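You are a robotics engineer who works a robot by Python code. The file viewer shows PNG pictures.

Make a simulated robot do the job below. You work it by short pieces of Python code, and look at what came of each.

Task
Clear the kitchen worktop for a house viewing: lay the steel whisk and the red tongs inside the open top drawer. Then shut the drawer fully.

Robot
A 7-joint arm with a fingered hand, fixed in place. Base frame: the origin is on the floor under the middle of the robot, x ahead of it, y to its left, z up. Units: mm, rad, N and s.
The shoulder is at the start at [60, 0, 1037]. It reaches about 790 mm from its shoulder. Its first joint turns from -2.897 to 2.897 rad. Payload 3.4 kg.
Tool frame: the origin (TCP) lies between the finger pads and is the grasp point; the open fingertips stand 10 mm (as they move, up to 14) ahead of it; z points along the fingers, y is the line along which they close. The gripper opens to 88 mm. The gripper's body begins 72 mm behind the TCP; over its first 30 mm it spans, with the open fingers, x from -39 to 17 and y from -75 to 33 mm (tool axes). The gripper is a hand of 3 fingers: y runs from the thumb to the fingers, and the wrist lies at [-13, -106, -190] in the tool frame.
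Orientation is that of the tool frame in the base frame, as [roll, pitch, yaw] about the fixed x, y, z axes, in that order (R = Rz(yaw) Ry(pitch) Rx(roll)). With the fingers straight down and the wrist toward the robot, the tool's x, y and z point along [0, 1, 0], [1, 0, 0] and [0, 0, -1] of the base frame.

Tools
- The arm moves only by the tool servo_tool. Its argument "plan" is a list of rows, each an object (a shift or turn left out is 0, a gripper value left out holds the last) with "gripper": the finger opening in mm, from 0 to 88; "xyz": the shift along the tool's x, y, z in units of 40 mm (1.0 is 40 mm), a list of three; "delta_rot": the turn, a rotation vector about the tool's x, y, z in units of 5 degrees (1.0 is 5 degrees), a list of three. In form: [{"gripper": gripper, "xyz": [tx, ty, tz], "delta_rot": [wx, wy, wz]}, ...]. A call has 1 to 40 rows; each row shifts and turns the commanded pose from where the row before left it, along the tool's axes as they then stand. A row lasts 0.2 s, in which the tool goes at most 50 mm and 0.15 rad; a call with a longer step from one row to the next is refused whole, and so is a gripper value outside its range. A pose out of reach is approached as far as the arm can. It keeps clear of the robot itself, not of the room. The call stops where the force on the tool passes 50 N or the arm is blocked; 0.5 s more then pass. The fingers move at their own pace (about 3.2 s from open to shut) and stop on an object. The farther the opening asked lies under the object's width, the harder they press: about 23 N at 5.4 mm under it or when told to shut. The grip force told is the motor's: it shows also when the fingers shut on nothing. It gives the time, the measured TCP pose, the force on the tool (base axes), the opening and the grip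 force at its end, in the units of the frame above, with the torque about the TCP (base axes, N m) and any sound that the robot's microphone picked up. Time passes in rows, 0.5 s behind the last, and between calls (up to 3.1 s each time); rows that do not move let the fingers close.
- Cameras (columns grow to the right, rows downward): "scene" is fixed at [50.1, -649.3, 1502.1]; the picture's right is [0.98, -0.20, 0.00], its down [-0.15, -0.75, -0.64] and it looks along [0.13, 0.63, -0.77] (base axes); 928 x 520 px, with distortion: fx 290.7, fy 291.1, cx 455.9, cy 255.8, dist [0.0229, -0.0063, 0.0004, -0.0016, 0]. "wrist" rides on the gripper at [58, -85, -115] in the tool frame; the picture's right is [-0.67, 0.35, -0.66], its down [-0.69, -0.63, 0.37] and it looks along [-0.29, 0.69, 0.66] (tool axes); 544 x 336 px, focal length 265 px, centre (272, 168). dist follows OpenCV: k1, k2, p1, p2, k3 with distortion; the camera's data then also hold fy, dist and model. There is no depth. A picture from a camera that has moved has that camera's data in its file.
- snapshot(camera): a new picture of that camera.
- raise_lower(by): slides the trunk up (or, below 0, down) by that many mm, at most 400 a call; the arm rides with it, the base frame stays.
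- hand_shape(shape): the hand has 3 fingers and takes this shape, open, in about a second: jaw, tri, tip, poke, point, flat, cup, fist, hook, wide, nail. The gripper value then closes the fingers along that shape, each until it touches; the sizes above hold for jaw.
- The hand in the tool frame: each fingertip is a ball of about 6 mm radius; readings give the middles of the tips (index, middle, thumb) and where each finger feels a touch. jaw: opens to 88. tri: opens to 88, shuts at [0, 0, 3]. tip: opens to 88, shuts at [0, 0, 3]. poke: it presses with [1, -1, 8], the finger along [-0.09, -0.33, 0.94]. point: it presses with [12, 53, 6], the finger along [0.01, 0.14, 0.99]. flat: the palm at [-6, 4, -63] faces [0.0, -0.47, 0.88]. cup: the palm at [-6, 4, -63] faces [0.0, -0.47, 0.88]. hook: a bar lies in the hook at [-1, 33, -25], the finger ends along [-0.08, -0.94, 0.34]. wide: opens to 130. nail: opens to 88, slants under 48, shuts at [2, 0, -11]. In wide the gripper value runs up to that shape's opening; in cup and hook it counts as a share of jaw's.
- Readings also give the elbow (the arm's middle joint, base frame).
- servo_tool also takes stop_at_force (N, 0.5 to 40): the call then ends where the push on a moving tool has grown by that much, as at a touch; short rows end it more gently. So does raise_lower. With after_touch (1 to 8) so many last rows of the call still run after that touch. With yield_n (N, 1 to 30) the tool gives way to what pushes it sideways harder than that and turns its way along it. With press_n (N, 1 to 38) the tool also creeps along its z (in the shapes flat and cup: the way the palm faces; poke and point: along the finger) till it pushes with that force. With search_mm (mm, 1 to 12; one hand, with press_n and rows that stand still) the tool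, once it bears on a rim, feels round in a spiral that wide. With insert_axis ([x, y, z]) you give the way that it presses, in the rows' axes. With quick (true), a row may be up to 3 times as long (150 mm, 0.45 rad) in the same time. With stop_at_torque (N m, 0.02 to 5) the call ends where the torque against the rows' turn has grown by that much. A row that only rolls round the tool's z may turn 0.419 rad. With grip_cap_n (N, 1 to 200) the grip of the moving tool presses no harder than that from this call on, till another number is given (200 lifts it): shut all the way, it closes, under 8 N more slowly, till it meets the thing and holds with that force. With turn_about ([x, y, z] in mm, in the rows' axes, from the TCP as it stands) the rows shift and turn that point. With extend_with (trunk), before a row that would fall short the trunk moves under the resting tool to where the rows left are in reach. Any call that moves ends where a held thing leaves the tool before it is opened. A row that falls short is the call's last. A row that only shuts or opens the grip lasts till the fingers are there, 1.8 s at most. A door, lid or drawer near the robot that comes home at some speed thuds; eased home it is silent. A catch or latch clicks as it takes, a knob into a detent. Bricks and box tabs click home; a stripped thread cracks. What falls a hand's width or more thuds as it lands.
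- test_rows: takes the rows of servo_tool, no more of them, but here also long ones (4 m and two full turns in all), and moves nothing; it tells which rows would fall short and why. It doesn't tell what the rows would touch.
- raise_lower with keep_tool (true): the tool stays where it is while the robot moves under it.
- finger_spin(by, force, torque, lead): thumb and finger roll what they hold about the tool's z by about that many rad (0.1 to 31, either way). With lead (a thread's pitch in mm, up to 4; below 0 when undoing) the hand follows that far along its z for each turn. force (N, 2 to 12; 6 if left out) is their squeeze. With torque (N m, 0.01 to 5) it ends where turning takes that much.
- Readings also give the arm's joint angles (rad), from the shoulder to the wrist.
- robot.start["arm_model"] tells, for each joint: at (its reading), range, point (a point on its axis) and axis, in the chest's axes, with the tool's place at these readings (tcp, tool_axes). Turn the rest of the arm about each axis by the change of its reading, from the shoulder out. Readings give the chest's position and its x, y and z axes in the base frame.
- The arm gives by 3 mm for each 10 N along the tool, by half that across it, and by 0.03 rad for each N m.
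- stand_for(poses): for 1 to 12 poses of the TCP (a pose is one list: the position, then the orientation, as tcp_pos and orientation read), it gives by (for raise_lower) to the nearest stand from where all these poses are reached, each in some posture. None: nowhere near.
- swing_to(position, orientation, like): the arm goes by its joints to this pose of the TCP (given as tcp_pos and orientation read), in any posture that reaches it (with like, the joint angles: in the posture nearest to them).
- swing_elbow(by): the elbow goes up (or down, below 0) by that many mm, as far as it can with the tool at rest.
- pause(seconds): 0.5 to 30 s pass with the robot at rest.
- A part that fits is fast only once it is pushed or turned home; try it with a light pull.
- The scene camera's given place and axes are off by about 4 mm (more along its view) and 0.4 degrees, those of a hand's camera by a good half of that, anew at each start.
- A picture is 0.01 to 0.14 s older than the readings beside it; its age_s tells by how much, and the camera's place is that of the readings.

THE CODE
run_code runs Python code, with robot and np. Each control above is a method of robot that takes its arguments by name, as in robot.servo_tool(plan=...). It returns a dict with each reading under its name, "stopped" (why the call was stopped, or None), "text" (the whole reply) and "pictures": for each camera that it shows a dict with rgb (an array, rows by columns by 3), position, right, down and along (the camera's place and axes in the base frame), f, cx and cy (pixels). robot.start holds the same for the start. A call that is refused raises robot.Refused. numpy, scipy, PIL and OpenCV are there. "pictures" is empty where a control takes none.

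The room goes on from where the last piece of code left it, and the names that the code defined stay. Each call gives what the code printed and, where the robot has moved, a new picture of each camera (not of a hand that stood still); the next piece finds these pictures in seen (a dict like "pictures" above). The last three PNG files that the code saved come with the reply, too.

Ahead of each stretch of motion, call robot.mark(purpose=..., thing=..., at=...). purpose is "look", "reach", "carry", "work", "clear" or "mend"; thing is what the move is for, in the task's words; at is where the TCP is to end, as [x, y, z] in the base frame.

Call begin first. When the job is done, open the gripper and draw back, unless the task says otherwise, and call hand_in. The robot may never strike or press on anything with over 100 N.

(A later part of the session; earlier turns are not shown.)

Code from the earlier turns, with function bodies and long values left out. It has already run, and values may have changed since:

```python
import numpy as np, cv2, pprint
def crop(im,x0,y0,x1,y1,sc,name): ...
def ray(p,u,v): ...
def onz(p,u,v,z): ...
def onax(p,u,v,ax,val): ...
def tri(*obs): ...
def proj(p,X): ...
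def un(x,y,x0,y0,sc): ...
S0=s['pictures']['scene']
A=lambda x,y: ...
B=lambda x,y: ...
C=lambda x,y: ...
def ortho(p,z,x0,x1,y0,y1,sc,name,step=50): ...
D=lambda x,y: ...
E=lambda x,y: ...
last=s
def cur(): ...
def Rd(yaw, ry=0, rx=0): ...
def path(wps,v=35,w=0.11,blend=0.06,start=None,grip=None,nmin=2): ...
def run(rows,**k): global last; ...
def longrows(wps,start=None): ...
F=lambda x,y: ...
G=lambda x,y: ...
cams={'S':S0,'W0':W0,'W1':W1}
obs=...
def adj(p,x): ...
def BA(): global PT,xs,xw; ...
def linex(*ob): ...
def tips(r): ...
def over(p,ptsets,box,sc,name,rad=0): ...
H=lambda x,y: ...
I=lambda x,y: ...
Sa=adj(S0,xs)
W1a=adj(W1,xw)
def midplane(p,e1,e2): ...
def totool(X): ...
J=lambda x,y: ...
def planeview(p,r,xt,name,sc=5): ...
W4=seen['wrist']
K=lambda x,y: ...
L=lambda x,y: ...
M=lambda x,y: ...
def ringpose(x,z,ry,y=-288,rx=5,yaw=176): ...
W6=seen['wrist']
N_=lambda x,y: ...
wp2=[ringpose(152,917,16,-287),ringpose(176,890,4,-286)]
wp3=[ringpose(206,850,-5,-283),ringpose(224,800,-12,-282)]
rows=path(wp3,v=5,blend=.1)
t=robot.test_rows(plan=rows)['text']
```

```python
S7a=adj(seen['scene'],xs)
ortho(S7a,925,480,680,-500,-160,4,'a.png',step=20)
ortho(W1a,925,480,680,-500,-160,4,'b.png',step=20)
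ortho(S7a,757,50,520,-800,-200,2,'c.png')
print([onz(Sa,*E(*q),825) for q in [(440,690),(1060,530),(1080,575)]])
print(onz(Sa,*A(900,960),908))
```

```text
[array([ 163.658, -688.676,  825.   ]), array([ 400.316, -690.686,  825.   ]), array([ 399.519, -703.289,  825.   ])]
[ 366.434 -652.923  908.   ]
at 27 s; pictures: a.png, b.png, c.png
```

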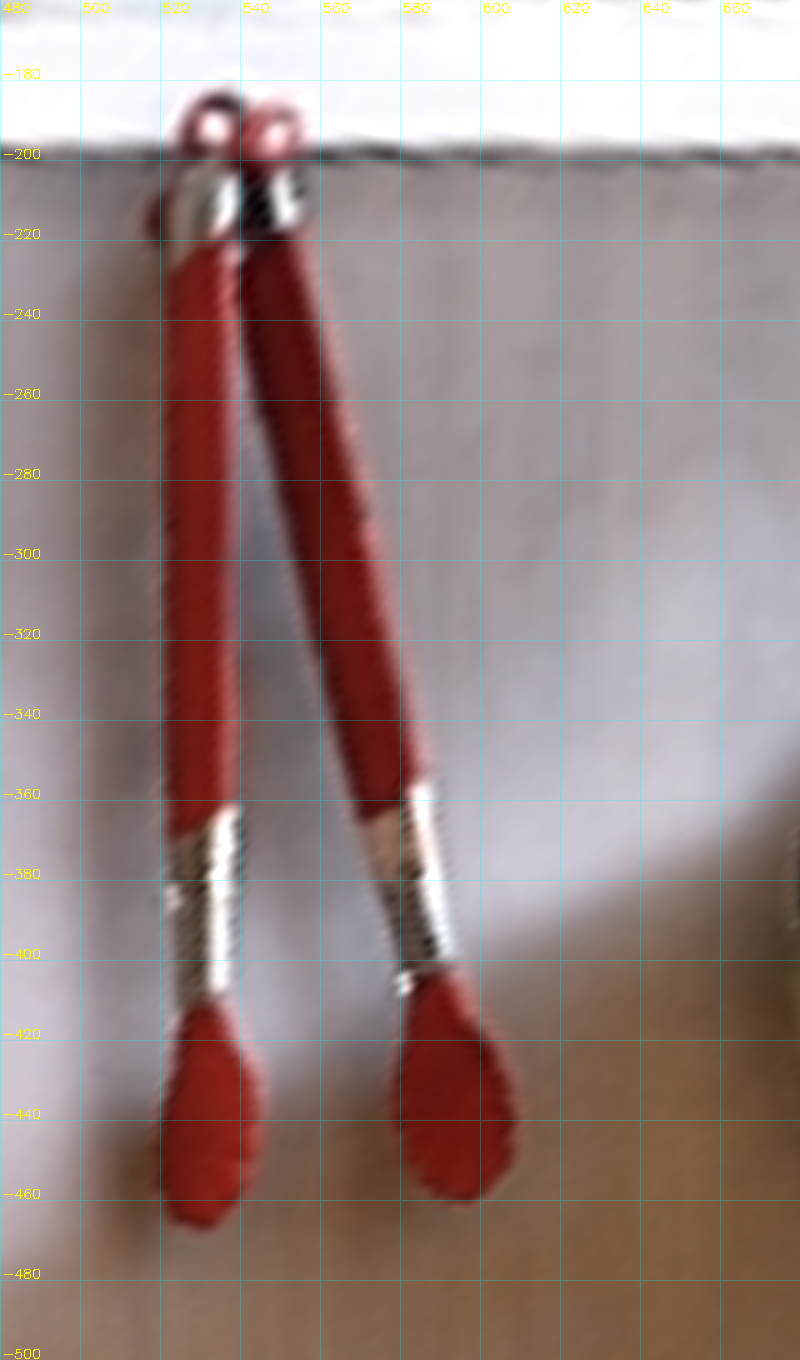

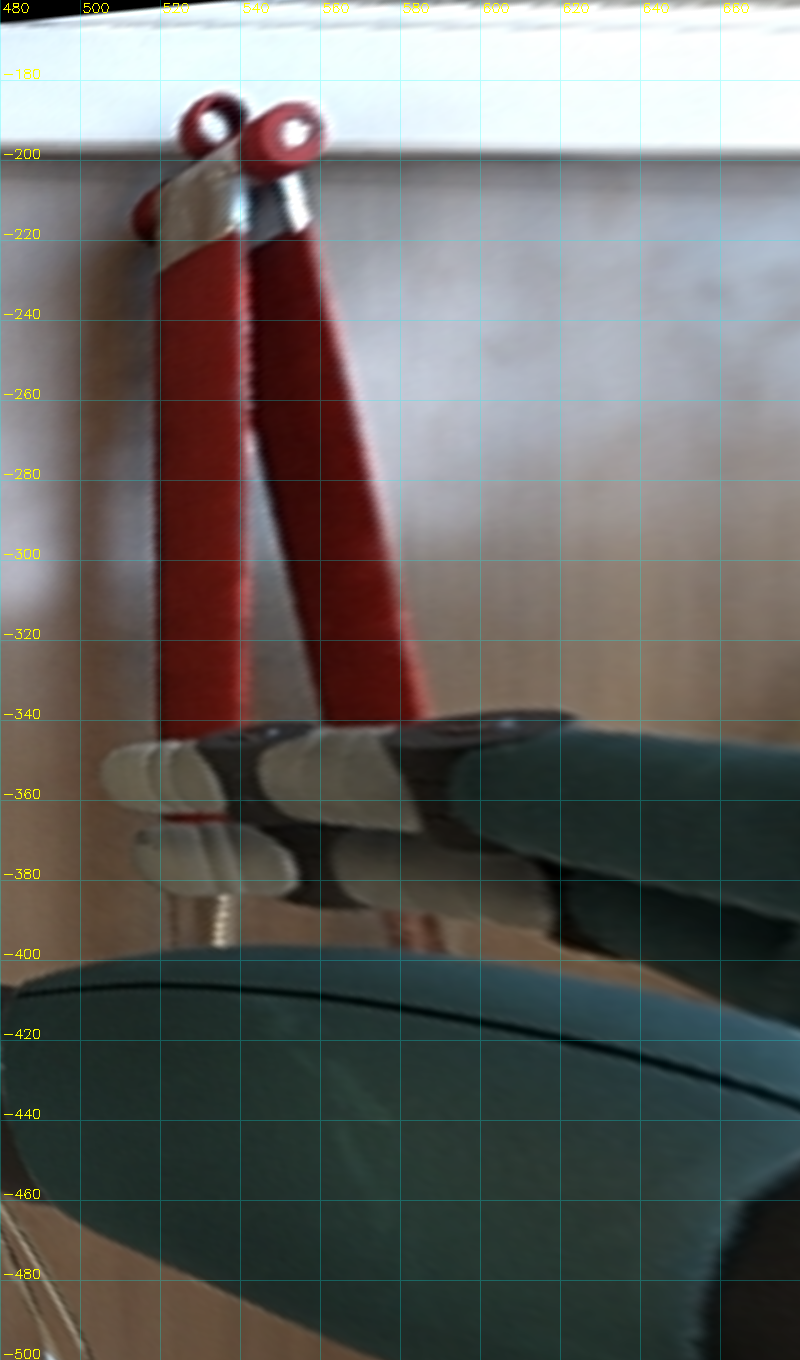

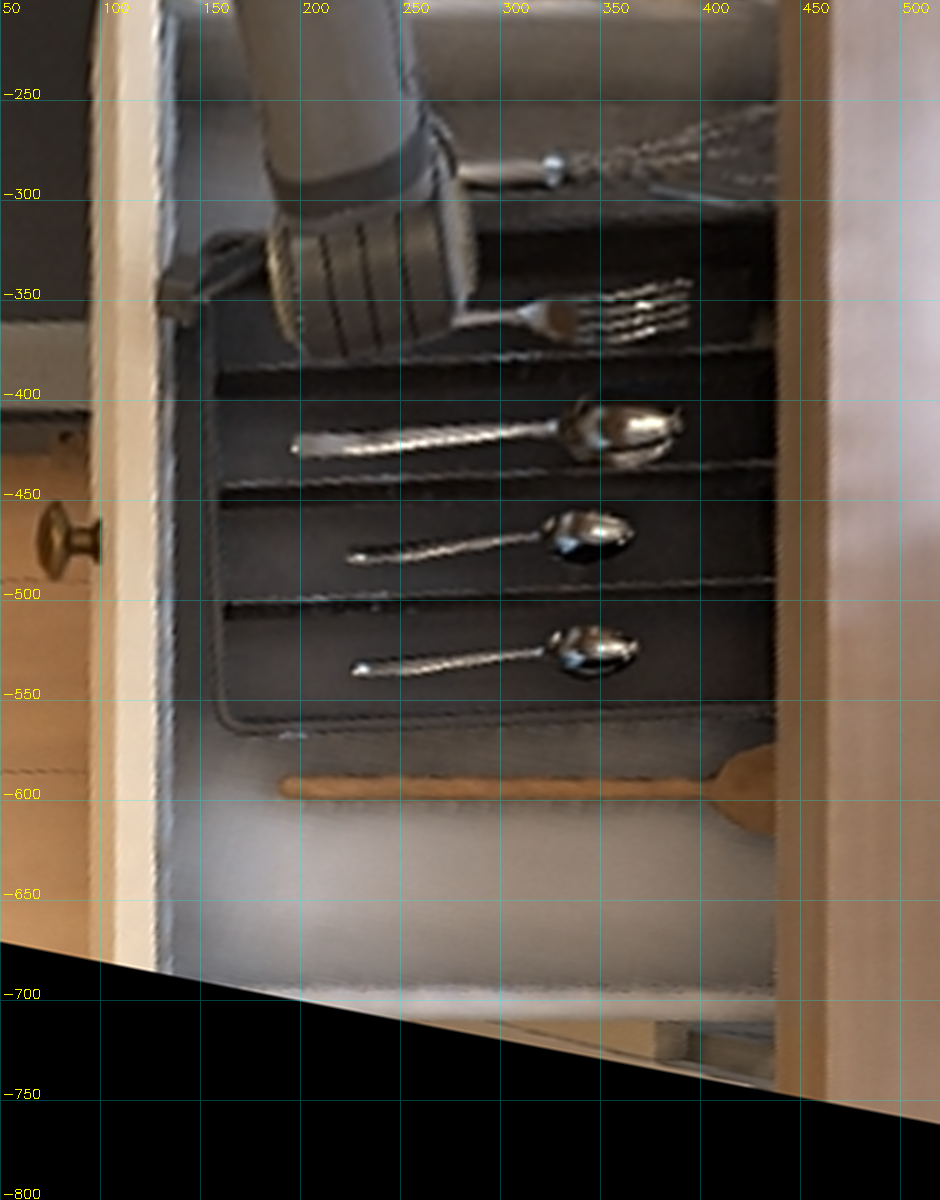

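```python
print(tri((Sa,787,237),(W1a,515,66)))
for q in [(718,272),(730,258),(750,242),(765,236),(787,237)]: print(onax(Sa,*q,1,-395))
for q in [(405,113),(440,98),(490,75),(515,66)]: print(onax(W1a,*q,1,-395))
gT=np.array([548.5,-323,928.])
p0,R0=cur()
wp=[(p0+[0,-4,30],R0),(p0+[3,-4,110],R0),([300,-300,975],Rd(150,-4,2)),([500,-320,1000],Rd(103)),(gT+[0,0,55],Rd(96))]
rows=path(wp,v=32,w=.11,blend=.04)
for i,r in enumerate(rows): r['gripper']=14 if i<5 else 66
print(len(rows),robot.test_rows(plan=rows)['text'])
print([p.round().tolist() for p,R in path.poses])
```

```text
(array([ 713.7, -395.2, 1115.5]), [3.2, 3.2])
[ 644.697 -395.    1020.945]
[ 633.434 -395.    1068.595]
[ 638.167 -395.    1112.854]
[ 658.854 -395.    1124.32 ]
[ 720.458 -395.    1109.393]
[ 796.12  -395.     985.913]
[ 769.187 -395.    1040.017]
[ 752.801 -395.    1097.075]
[ 729.221 -395.    1118.328]
19 every row is in reach
fingertips at the last pose, as now bent (base frame): [[564.0, -305.0, 984.0], [564.0, -319.0, 984.0], [530.0, -314.0, 985.0]]
[[222.0, -290.0, 782.0], [222.0, -292.0, 803.0], [223.0, -293.0, 834.0], [226.0, -293.0, 865.0], [235.0, -294.0, 892.0], [251.0, -295.0, 914.0], [269.0, -297.0, 936.0], [286.0, -299.0, 957.0], [306.0, -301.0, 972.0], [331.0, -303.0, 979.0], [358.0, -306.0, 982.0], [384.0, -308.0, 986.0], [411.0, -311.0, 989.0], [437.0, -314.0, 992.0], [464.0, -316.0, 995.0], [490.0, -319.0, 997.0], [519.0, -321.0, 993.0], [539.0, -322.0, 986.0], [548.0, -323.0, 983.0]]
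at 27 s; pictures: scene, wrist
```

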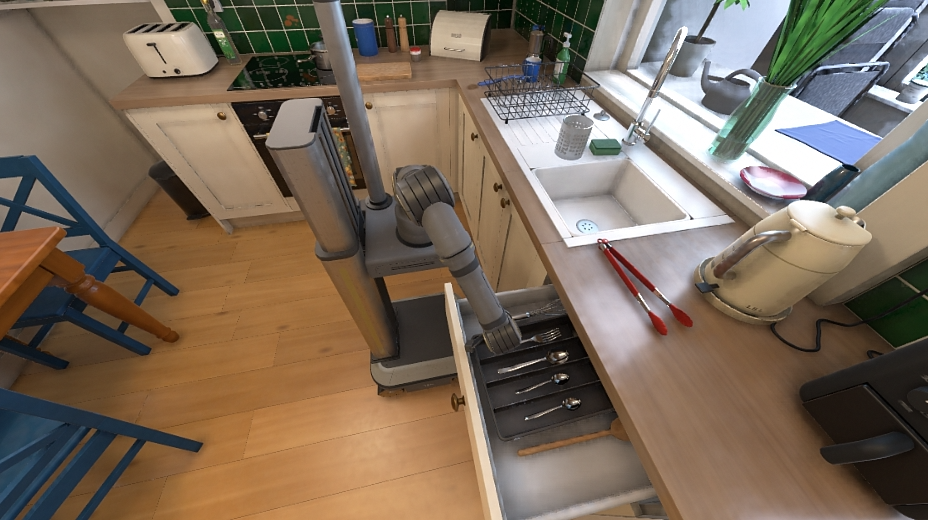

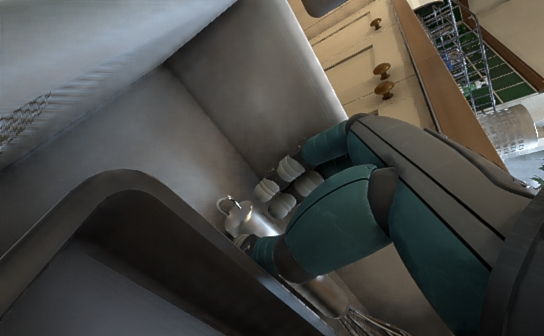

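```python
cmd=wp3[-1];R0=cmd[1]
wp=[([222,-291,782],R0),([222,-293,810],R0),([225,-293,885],R0),([300,-300,975],Rd(150,-4,2)),([500,-320,1000],Rd(103)),(gT+[0,0,55],Rd(96))]
rows=path(wp,v=30,w=.11,blend=.012,start=cmd)
for i,r in enumerate(rows):
    if path.poses[i][0][2]>870: r['gripper']=66
print([p.round().tolist() for p,R in path.poses][:5])
robot.mark(purpose='reach',thing='red tongs',at=gT.tolist())
run(rows);cmd=wp[-1]
```

```text
[[222.0, -287.0, 780.0], [222.0, -292.0, 798.0], [223.0, -293.0, 827.0], [224.0, -293.0, 856.0], [226.0, -293.0, 884.0]]
time: 31.9
tcp_pos: [545.2, -321.8, 983.5]
orientation: [3.136, 0.0, 1.677]
wrist_force: [-0.1, -0.2, 0.3]
ft_torque: [0.01, 0.01, -0.01]
width: 64.2
gripper_force: 0.1
shape: jaw
fingertips: [[5.0, 38.9, 3.0], [-9.0, 37.9, 3.6], [-0.1, -40.2, 2.1]]
joint angles: [0.867, 0.766, 0.241, 1.021, 0.372, 0.944, -0.991]
elbow: [199.8, -150.8, 1201.2]
joints allow a turn about the tool's z of: [1.92, -0.349]
trunk travel left (down, up): [-510.0, 80.0]
chest position: [0.6, 0.4, 1035.6]
chest axes: [[1.0, 0.0, 0.0001], [0.0, 1.0, 0.0002], [-0.0001, -0.0002, 1.0]]
at 32 s; pictures: scene, wrist
```

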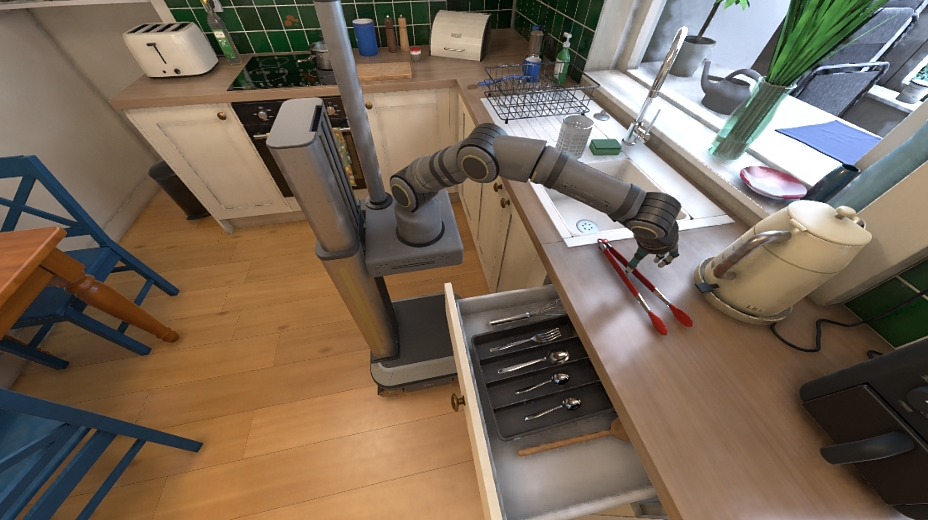

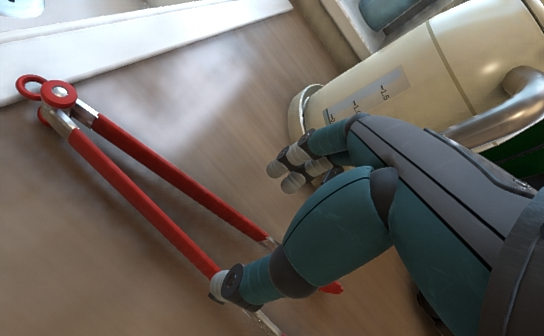

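```python
W8=seen['wrist']
crop(W8['rgb'],0,50,160,180,7,'a.png')
crop(W8['rgb'],160,190,360,336,6,'b.png')
ortho(adj(W8,xw),925,480,680,-500,-160,4,'c.png',step=20)
print(W8['position']-cur()[1].apply([58,-85,-115]))
```

```text
[ 545.308 -322.595  983.677]
at 32 s; pictures: a.png, b.png, c.png
```

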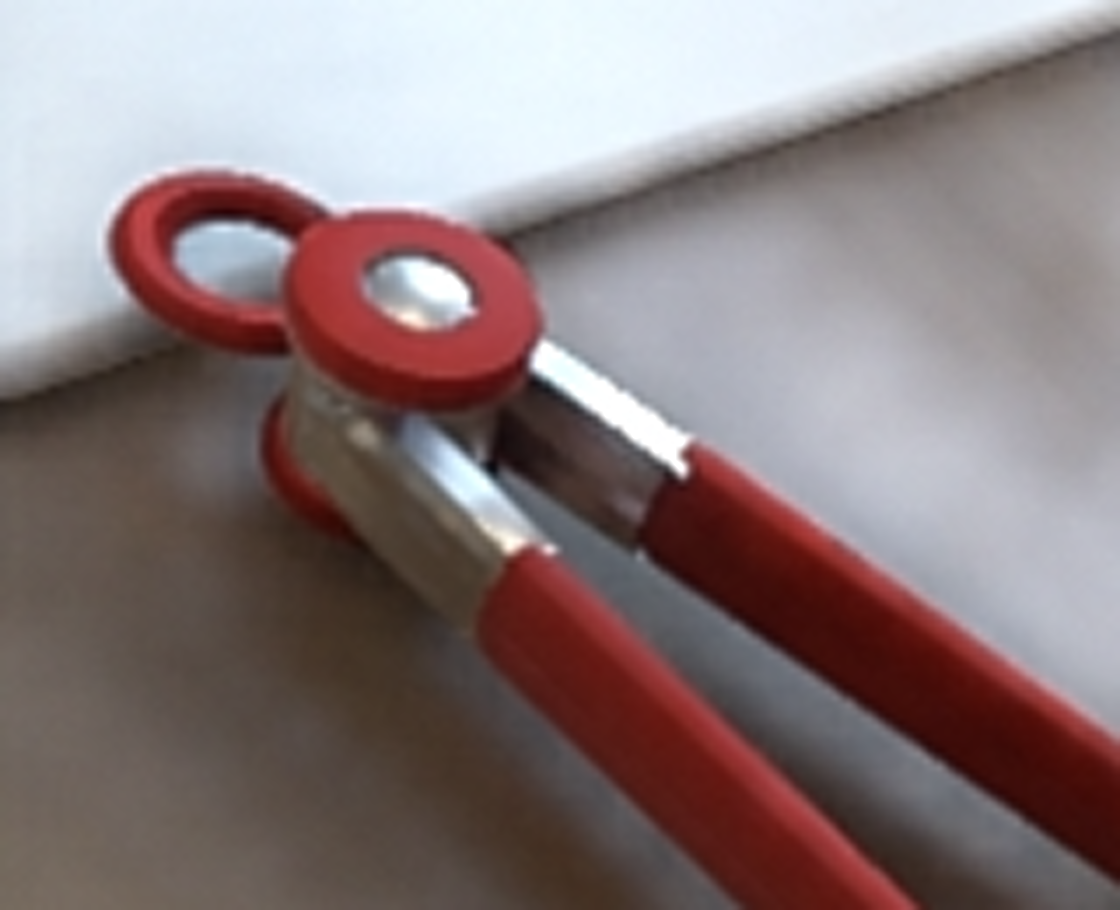

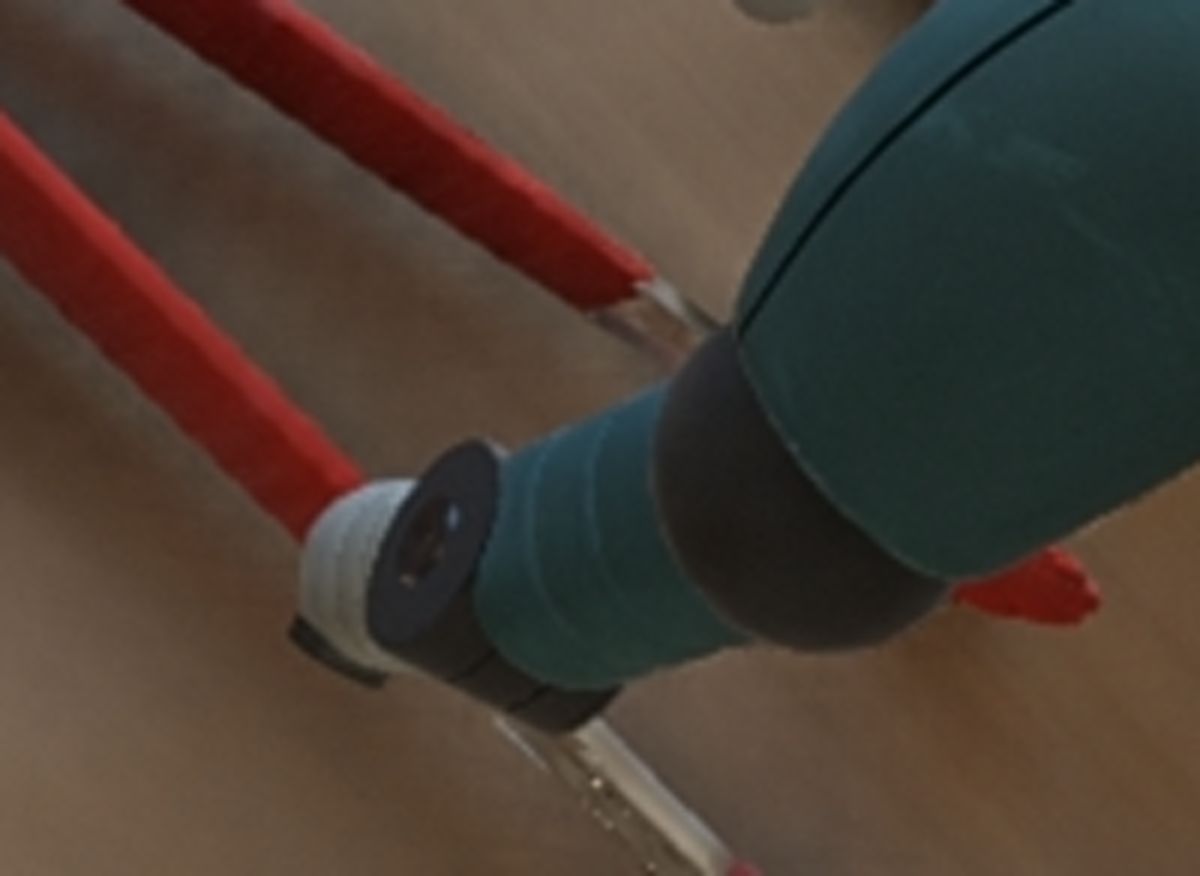

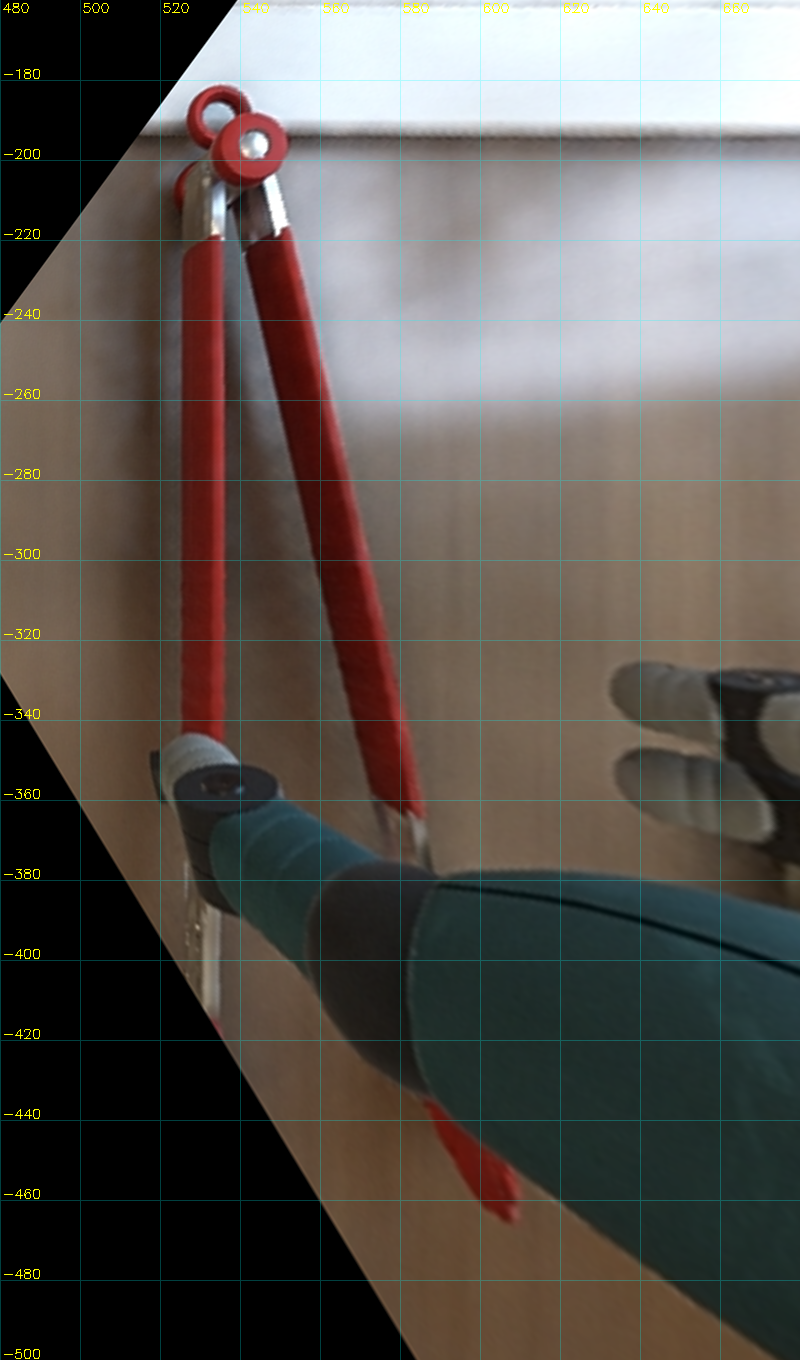

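```python
O=lambda x,y:un(x,y,0,50,7);P_=lambda x,y:un(x,y,160,190,6)
cams['W8']=W8;cams['W4']=W4;cams['W6']=W6
obs['ring']['W8']=O(240,258);obs['pin']['W8']=O(420,290);obs['redL']['W8']=O(535,548);obs['redR']['W8']=O(690,455);obs['redLb']['W8']=O(475,640)
obs['sleeveRt']={'W8':P_(648,282),'S':B(806,437)}
obs['sleeveRb']={'W8':P_(585,312),'S':B(790,468)}
obs['tipR']={'W8':P_(1098,603),'S':B(1058,708)}
obs['fc1']={'S':D(116,106),'W4':M(728,108),'W6':K(233,260)}
obs['fc2']={'S':D(168,99),'W4':M(803,145),'W6':K(319,305)}
BA();Sa=adj(S0,xs)
```

```text
[-3.886 -2.949 -1.602  0.002 -0.002 -0.003] [ 1.339  0.578  8.978 -0.    -0.007  0.001] 24.849034003822403
sink [ 449.6 -185.9  910. ]
sinkfar [ 970.2 -185.1  910.2]
holefar [ 857.2 -148.2  908.6]
hole [ 479.6 -149.7  912.2]
seam [ 383.6 -156.7  909.3]
ring [ 538.4 -187.9  921.1]
pin [ 540.3 -201.8  935. ]
drain [669.8  20.5 751.5]
tine1 [ 389.5 -338.5  772.2]
tine4 [ 389.6 -358.2  771.7]
junc [ 427.4 -382.2  928.1]
loop [ 390.1 -261.   919.2]
hend [ 395.6 -272.2  913. ]
redL [ 534.8 -221.1  929.4]
redR [ 549.7 -220.3  930.5]
redLb [ 532.4 -220.9  914.1]
sleeveRt [ 579.6 -358.5  932.9]
sleeveRb [ 580.6 -360.8  916.5]
tipR [ 606.5 -459.1  926.6]
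fc1 [ 101.8 -203.5  863.6]
fc2 [ 118.9 -205.1  865.2]
at 32 s; pictures: none, as the robot has not moved
```

```python
gT=np.array([551,-322,926.])
robot.mark(purpose='reach',thing='red tongs',at=gT.tolist())
wp=[(gT,Rd(96))]
rows=path(wp,v=15,start=cmd)+[{},{'gripper':0},{},{}]
run(rows);cmd=wp[-1]
```

```text
time: 35.7
tcp_pos: [549.5, -323.0, 925.1]
orientation: [3.136, 0.0, 1.677]
wrist_force: [0.2, 0.0, 0.2]
mean force: [0.16, 0.09, 0.05]
ft_torque: [-0.05, 0.0, -0.02]
width: 13.7
gripper_force: 16.2
shape: jaw
fingertips: [[4.9, 8.7, 2.1], [-8.9, 11.8, 1.5], [-0.1, -8.9, 1.6]]
touch: [[4.8, 6.3, 1.7], [-10.5, 8.0, 2.2], [0.5, -4.5, 0.8]]
joint angles: [0.881, 0.831, 0.262, 1.105, 0.393, 0.812, -1.068]
elbow: [204.0, -158.8, 1189.0]
joints allow a turn about the tool's z of: [2.094, -0.349]
trunk travel left (down, up): [-510.0, 80.0]
chest position: [0.6, 0.4, 1035.6]
chest axes: [[1.0, 0.0, 0.0001], [0.0, 1.0, 0.0002], [-0.0001, -0.0002, 1.0]]
at 36 s; pictures: scene, wrist
```

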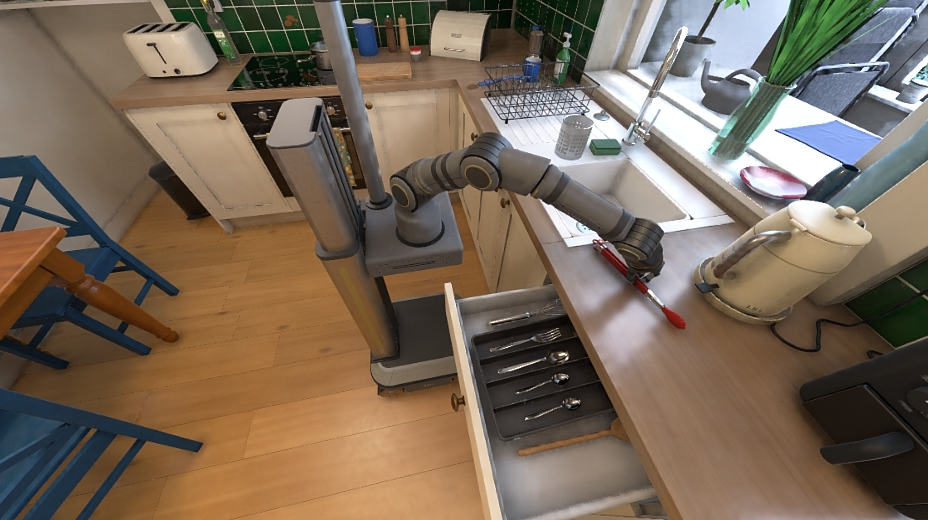

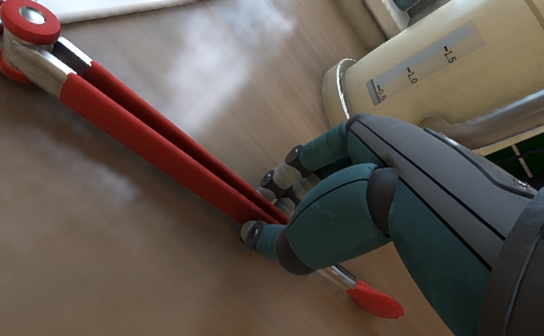

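```python
W9=seen['wrist'];W9a=adj(W9,xw)
for n,X in [('pin',onz(W9a,32,14,936)),('tip',onz(W9a,403,314,924)),('tipS',onz(Sa,685,327.5,924)),('ringS',onz(Sa,593.5,240,922))]: print(n,X,totool(X))
robot.mark(purpose='carry',thing='red tongs',at=[290,-640,768])
wp=[(gT+[-6,-6,50],Rd(95))]
run(path(wp,v=14,start=cmd));cmd=wp[-1]
```

```text
pin [ 527.38  -200.798  936.   ] [123.858  -8.98  -10.95 ]
tip [ 593.111 -470.966  924.   ] [-151.755   27.674    1.255]
tipS [ 585.984 -459.527  924.   ] [-139.625   21.799    1.222]
ringS [ 522.256 -183.385  922.   ] [141.717 -12.307   3.031]
time: 37.4
tcp_pos: [543.1, -328.5, 976.3]
orientation: [3.135, 0.002, 1.66]
wrist_force: [-0.6, 0.7, -1.1]
ft_torque: [0.02, 0.03, -0.04]
width: 10.2
gripper_force: 23.2
shape: jaw
fingertips: [[4.9, 8.7, 2.1], [-8.1, 9.3, 2.0], [1.1, -8.4, 1.5]]
touch: [[4.9, 6.2, 1.8], [-8.0, 4.5, 1.7], [0.6, -6.2, 2.6]]
joint angles: [0.88, 0.77, 0.241, 1.037, 0.377, 0.923, -0.998]
elbow: [198.5, -151.8, 1200.8]
joints allow a turn about the tool's z of: [1.92, -0.349]
trunk travel left (down, up): [-510.0, 80.0]
chest position: [0.6, 0.4, 1035.6]
chest axes: [[1.0, 0.0, 0.0001], [0.0, 1.0, 0.0002], [-0.0001, -0.0002, 1.0]]
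at 37 s; pictures: scene, wrist
```

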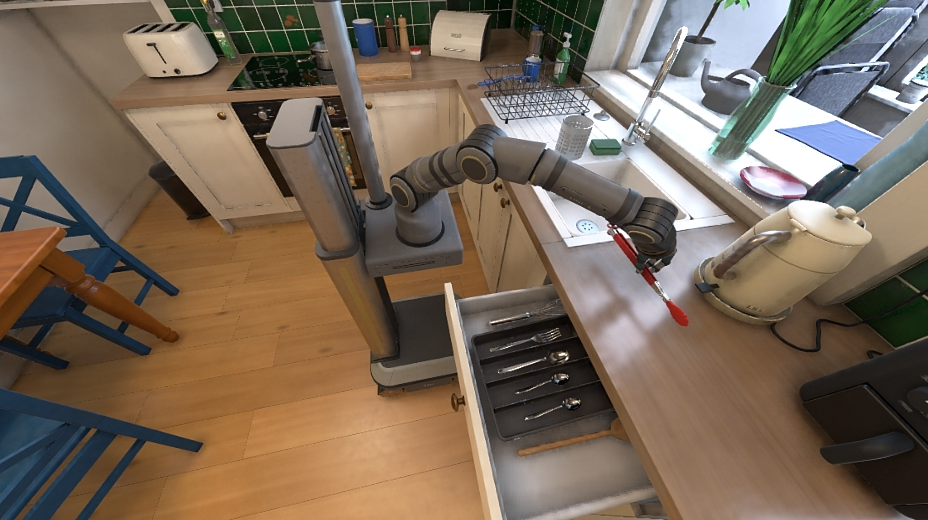

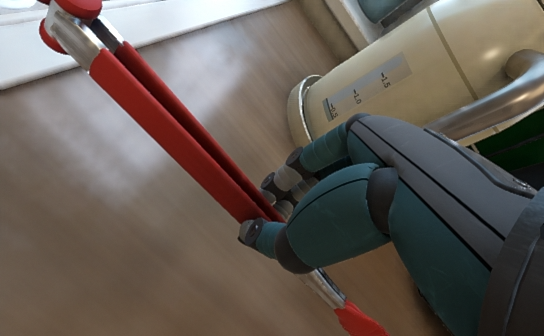

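```python
W10=seen['wrist'];W10a=adj(W10,xw);S10=seen['scene']
crop(S10['rgb'],595,210,715,340,9,'a.png')
crop(W10['rgb'],0,0,420,336,3,'b.png')
```

```text
at 37 s; pictures: a.png, b.png
```

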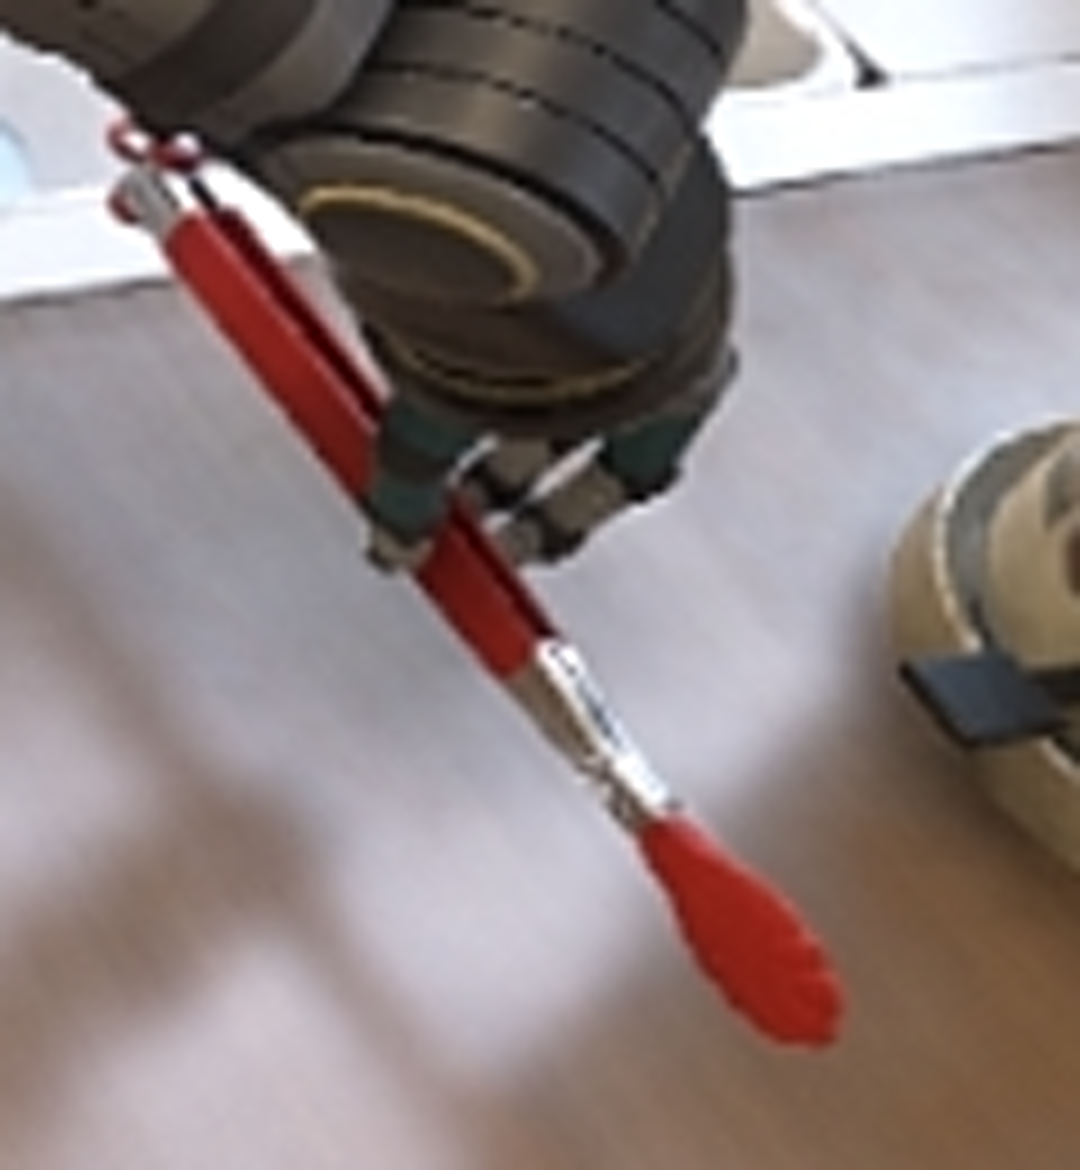

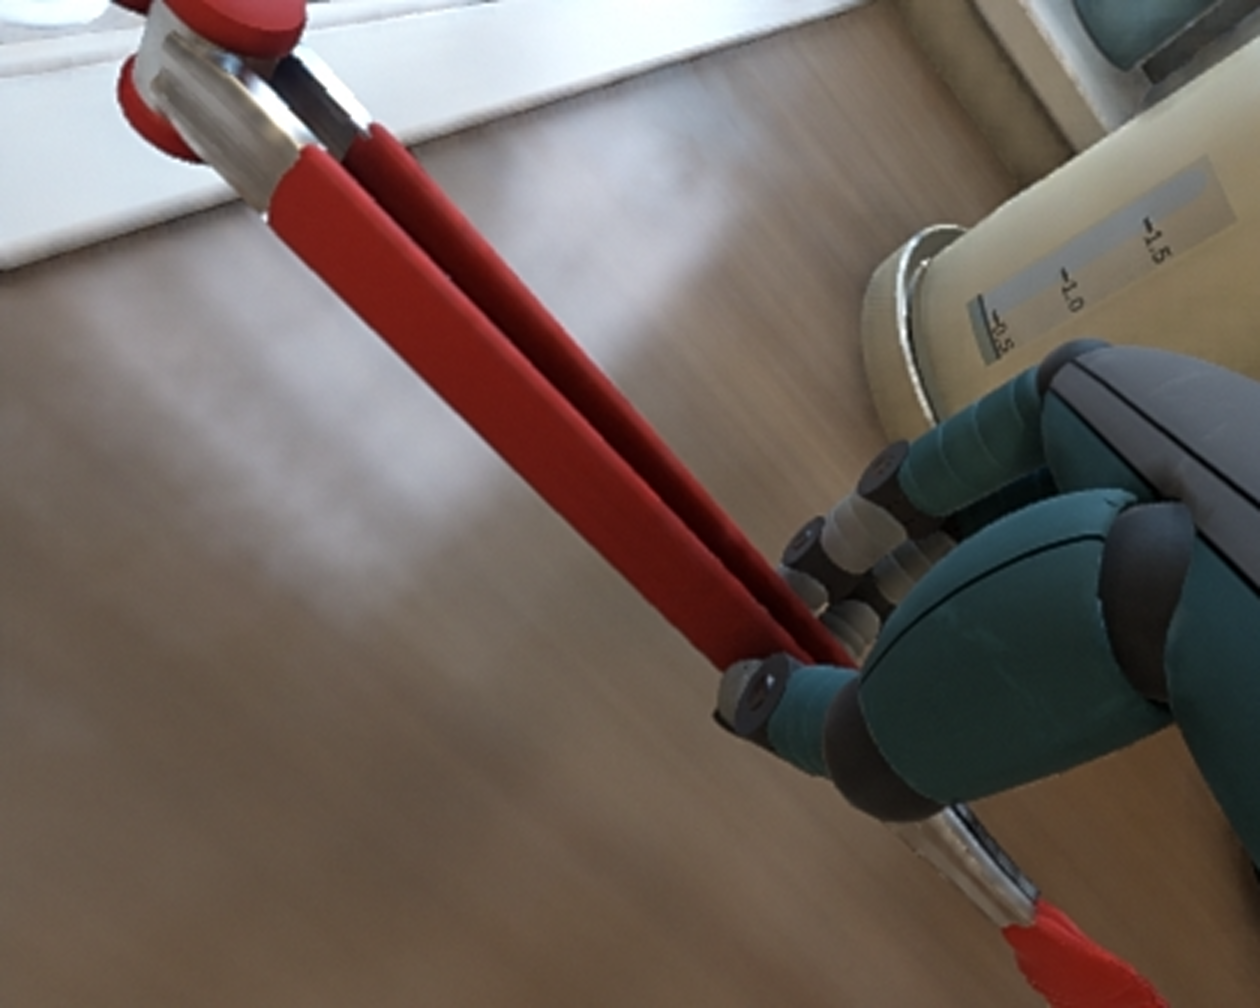

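```python
Q=lambda x,y:un(x,y,595,210,9);U=lambda x,y:un(x,y,0,0,3)
for n,a,b in [('redL',Q(197,213),U(312,147)),('redR',Q(232,210),U(372,124)),('redLb',Q(163,245),U(267,220)),('neck',Q(660,820),U(1025,918))]:
    X,e=tri((Sa,*a),(W10a,*b));print(n,X,e,totool(X))
wp=[([470,-420,1000],Rd(68,2)),([330,-570,1000],Rd(25,8)),([222,-640,975],Rd(2,14)),([215,-643,935],Rd(0,15))]
rows=path(wp,v=28,w=.09,blend=.05,start=cmd);print(len(rows),robot.test_rows(plan=rows)['text'])
for p,R in path.poses: print(p.round(),(p+R.apply([-145,0,0])).round(),(p+R.apply([143,0,0])).round())
print(robot.test_rows(plan=longrows(wp+[([220,-643,872],Rd(0,15)),([292,-643,840],Rd(0,14)),([292,-643,765],Rd(0,0))],start=cmd))['text'])
```

```text
redL [ 534.9 -225.1  987.6] [0.6, 0.6] [103.697   1.12  -11.5  ]
redR [ 553.7 -218.8  978.5] [0.4, 0.4] [108.315  20.346  -2.283]
redLb [ 526.  -228.8  980.6] [0.3, 0.3] [100.818  -8.12   -4.555]
neck [ 549.5 -413.4  969.4] [1.1, 1.1] [-85.119  -1.235   7.062]
22 every row is in reach
fingertips at the last pose, as now bent (base frame): [[217.0, -652.0, 933.0], [204.0, -652.0, 937.0], [214.0, -634.0, 935.0]]
[ 540. -334.  978.] [ 549. -479.  978.] [ 532. -191.  977.]
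[ 531. -345.  981.] [ 531. -490.  981.] [ 531. -202.  980.]
[ 517. -363.  985.] [ 504. -507.  986.] [ 530. -220.  985.]
[ 503. -380.  990.] [ 477. -523.  990.] [ 528. -239.  989.]
[ 488. -397.  994.] [ 450. -537.  995.] [ 526. -260.  993.]
[ 474. -415.  997.] [ 423. -551.  999.] [ 524. -281.  995.]
[ 458. -432.  999.] [ 396. -563. 1003.] [ 520. -303.  996.]
[ 442. -450. 1000.] [ 368. -575. 1005.] [ 515. -327.  995.]
[ 426. -468. 1000.] [ 341. -585. 1007.] [ 509. -351.  993.]
[ 409. -485. 1000.] [ 315. -595. 1009.] [ 502. -377.  991.]
[ 393. -503. 1000.] [ 289. -604. 1011.] [ 495. -403.  990.]
[ 376. -521. 1000.] [ 264. -612. 1013.] [ 486. -430.  988.]
[ 360. -538. 1000.] [ 240. -619. 1015.] [ 477. -458.  985.]
[ 342. -556.  999.] [ 217. -626. 1016.] [ 466. -486.  983.]
[ 324. -572.  997.] [ 193. -631. 1017.] [ 453. -514.  978.]
[ 302. -588.  993.] [ 167. -635. 1016.] [ 435. -541.  971.]
[ 280. -602.  988.] [ 142. -638. 1015.] [ 416. -567.  962.]
[ 257. -617.  982.] [ 118. -641. 1012.] [ 395. -593.  953.]
[ 238. -630.  974.] [  97. -643. 1007.] [ 376. -617.  941.]
[ 223. -638.  958.] [  83. -644.  993.] [ 362. -633.  923.]
[ 217. -642.  943.] [  77. -643.  980.] [ 356. -640.  907.]
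[ 215. -643.  935.] [  75. -643.  973.] [ 353. -643.  898.]
would fall short: row 3, 6, 7 (row 3: the arm is stretched; short by 11.0 mm and 0.035 rad; no clear posture reaches the last pose from here; it does with the tool turned by [-0.367, -0.367, 0.0] rad about the base axes; with extend_with the robot looks for a place from which the rows are in reach)
fingertips at the last pose, as now bent (base frame): [[295.0, -652.0, 765.0], [281.0, -652.0, 765.0], [291.0, -634.0, 766.0]]
at 37 s; pictures: scene, wrist
```

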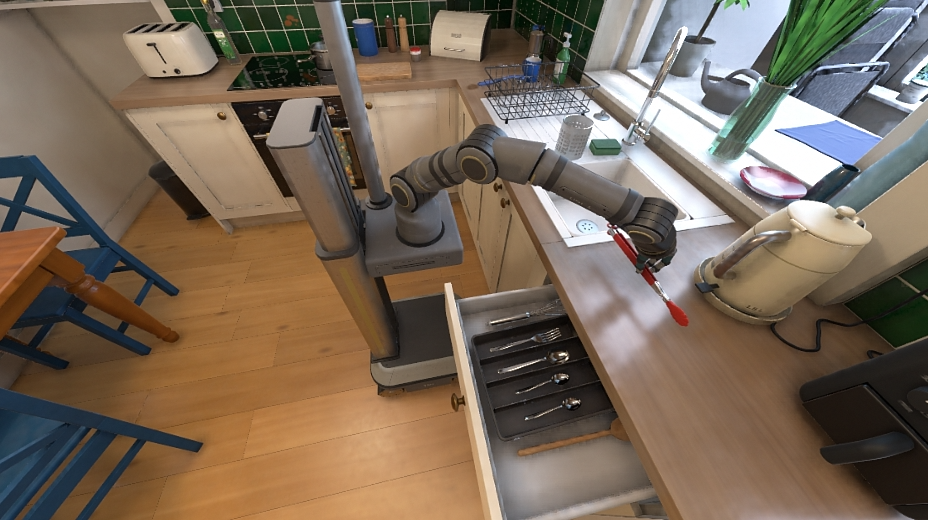

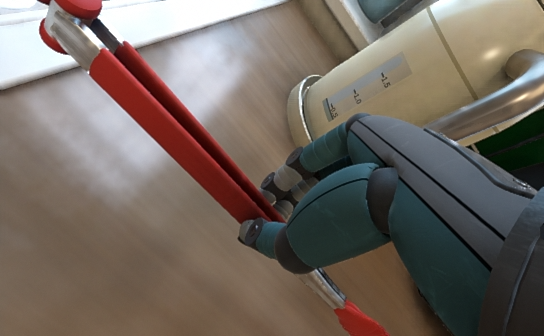

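```python
wp=[([465,-420,1003],Rd(68,2,-3)),([325,-565,1003],Rd(25,7,-10)),([220,-637,982],Rd(1,13,-13)),([212,-640,945],Rd(0,16,-13))]
rows=path(wp,v=24,w=.075,blend=.05,start=cmd);t=robot.test_rows(plan=rows)['text'];print(len(rows),t)
t2=robot.test_rows(plan=longrows(wp+[([218,-640,878],Rd(0,16,-13)),([288,-640,840],Rd(0,13,-13)),([288,-640,767],Rd(0,2,-13))],start=cmd))['text'];print(t2)
if t.startswith('every') and t2.startswith('every'):
    robot.mark(purpose='carry',thing='red tongs',at=[288,-640,768])
    run(rows);cmd=wp[-1]
```

```text
26 every row is in reach
fingertips at the last pose, as now bent (base frame): [[215.0, -649.0, 945.0], [201.0, -649.0, 949.0], [210.0, -631.0, 943.0]]
every row is in reach
fingertips at the last pose, as now bent (base frame): [[291.0, -649.0, 769.0], [277.0, -649.0, 769.0], [287.0, -631.0, 766.0]]
time: 43.9
tcp_pos: [209.5, -639.0, 946.7]
orientation: [2.908, 0.279, -0.003]
wrist_force: [0.1, 0.9, -1.1]
ft_torque: [0.0, -0.05, -0.03]
width: 8.6
gripper_force: 22.9
shape: jaw
fingertips: [[3.6, 7.7, 2.7], [-9.8, 8.3, -0.4], [-0.8, -9.5, 2.2]]
touch: [[4.4, 4.5, 4.1], [-10.2, 5.2, -0.2], [-0.9, -7.3, 1.9]]
joint angles: [0.845, 0.986, -0.73, 1.045, 0.063, 0.485, 0.34]
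elbow: [194.1, -188.7, 1159.8]
joints allow a turn about the tool's z of: [0.698, -1.047]
trunk travel left (down, up): [-510.0, 80.0]
chest position: [0.2, 0.0, 1035.6]
chest axes: [[1.0, 0.0, 0.0004], [0.0, 1.0, 0.0006], [-0.0004, -0.0006, 1.0]]
at 44 s; pictures: scene, wrist
```

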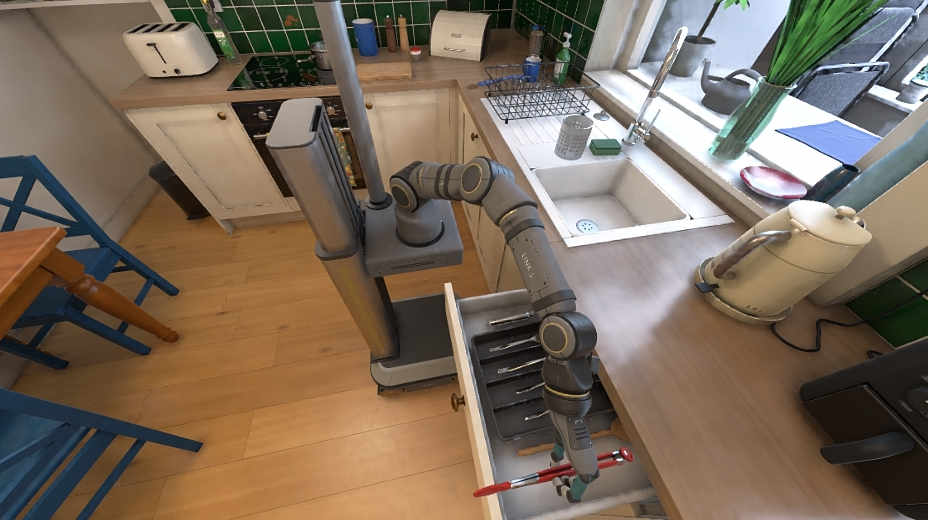

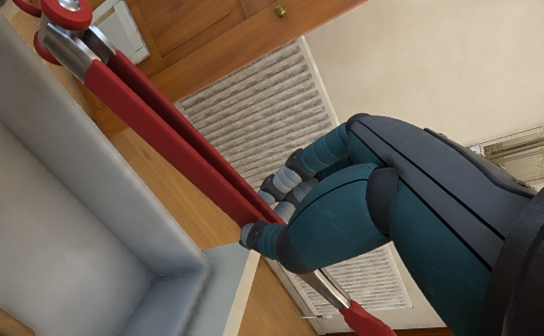

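```python
W11=seen['wrist'];W11a=adj(W11,xw);S11=seen['scene']
crop(S11['rgb'],460,420,670,520,6,'a.png')
crop(W11['rgb'],0,0,420,336,3,'b.png')
for nm,p in (('adj',W11a),('raw',W11)):
    print(nm,'floor',onz(p,0,125,749),onz(p,157,277,749),'wall top outer',onz(p,100,131,825),onz(p,205,255,825),'front',onz(p,254,248,865),onz(p,262,252,865))
```

```text
adj floor [ 325.822 -692.882  749.   ] [ 123.465 -695.584  749.   ] wall top outer [ 285.099 -700.861  825.   ] [ 135.195 -701.611  825.   ] front [ 111.447 -722.275  865.   ] [  96.52  -729.394  865.   ]
raw floor [ 329.702 -688.903  749.   ] [ 124.433 -691.849  749.   ] wall top outer [ 288.791 -697.438  825.   ] [ 135.756 -698.521  825.   ] front [ 110.433 -720.637  865.   ] [  94.95  -728.063  865.   ]
at 44 s; pictures: a.png, b.png
```

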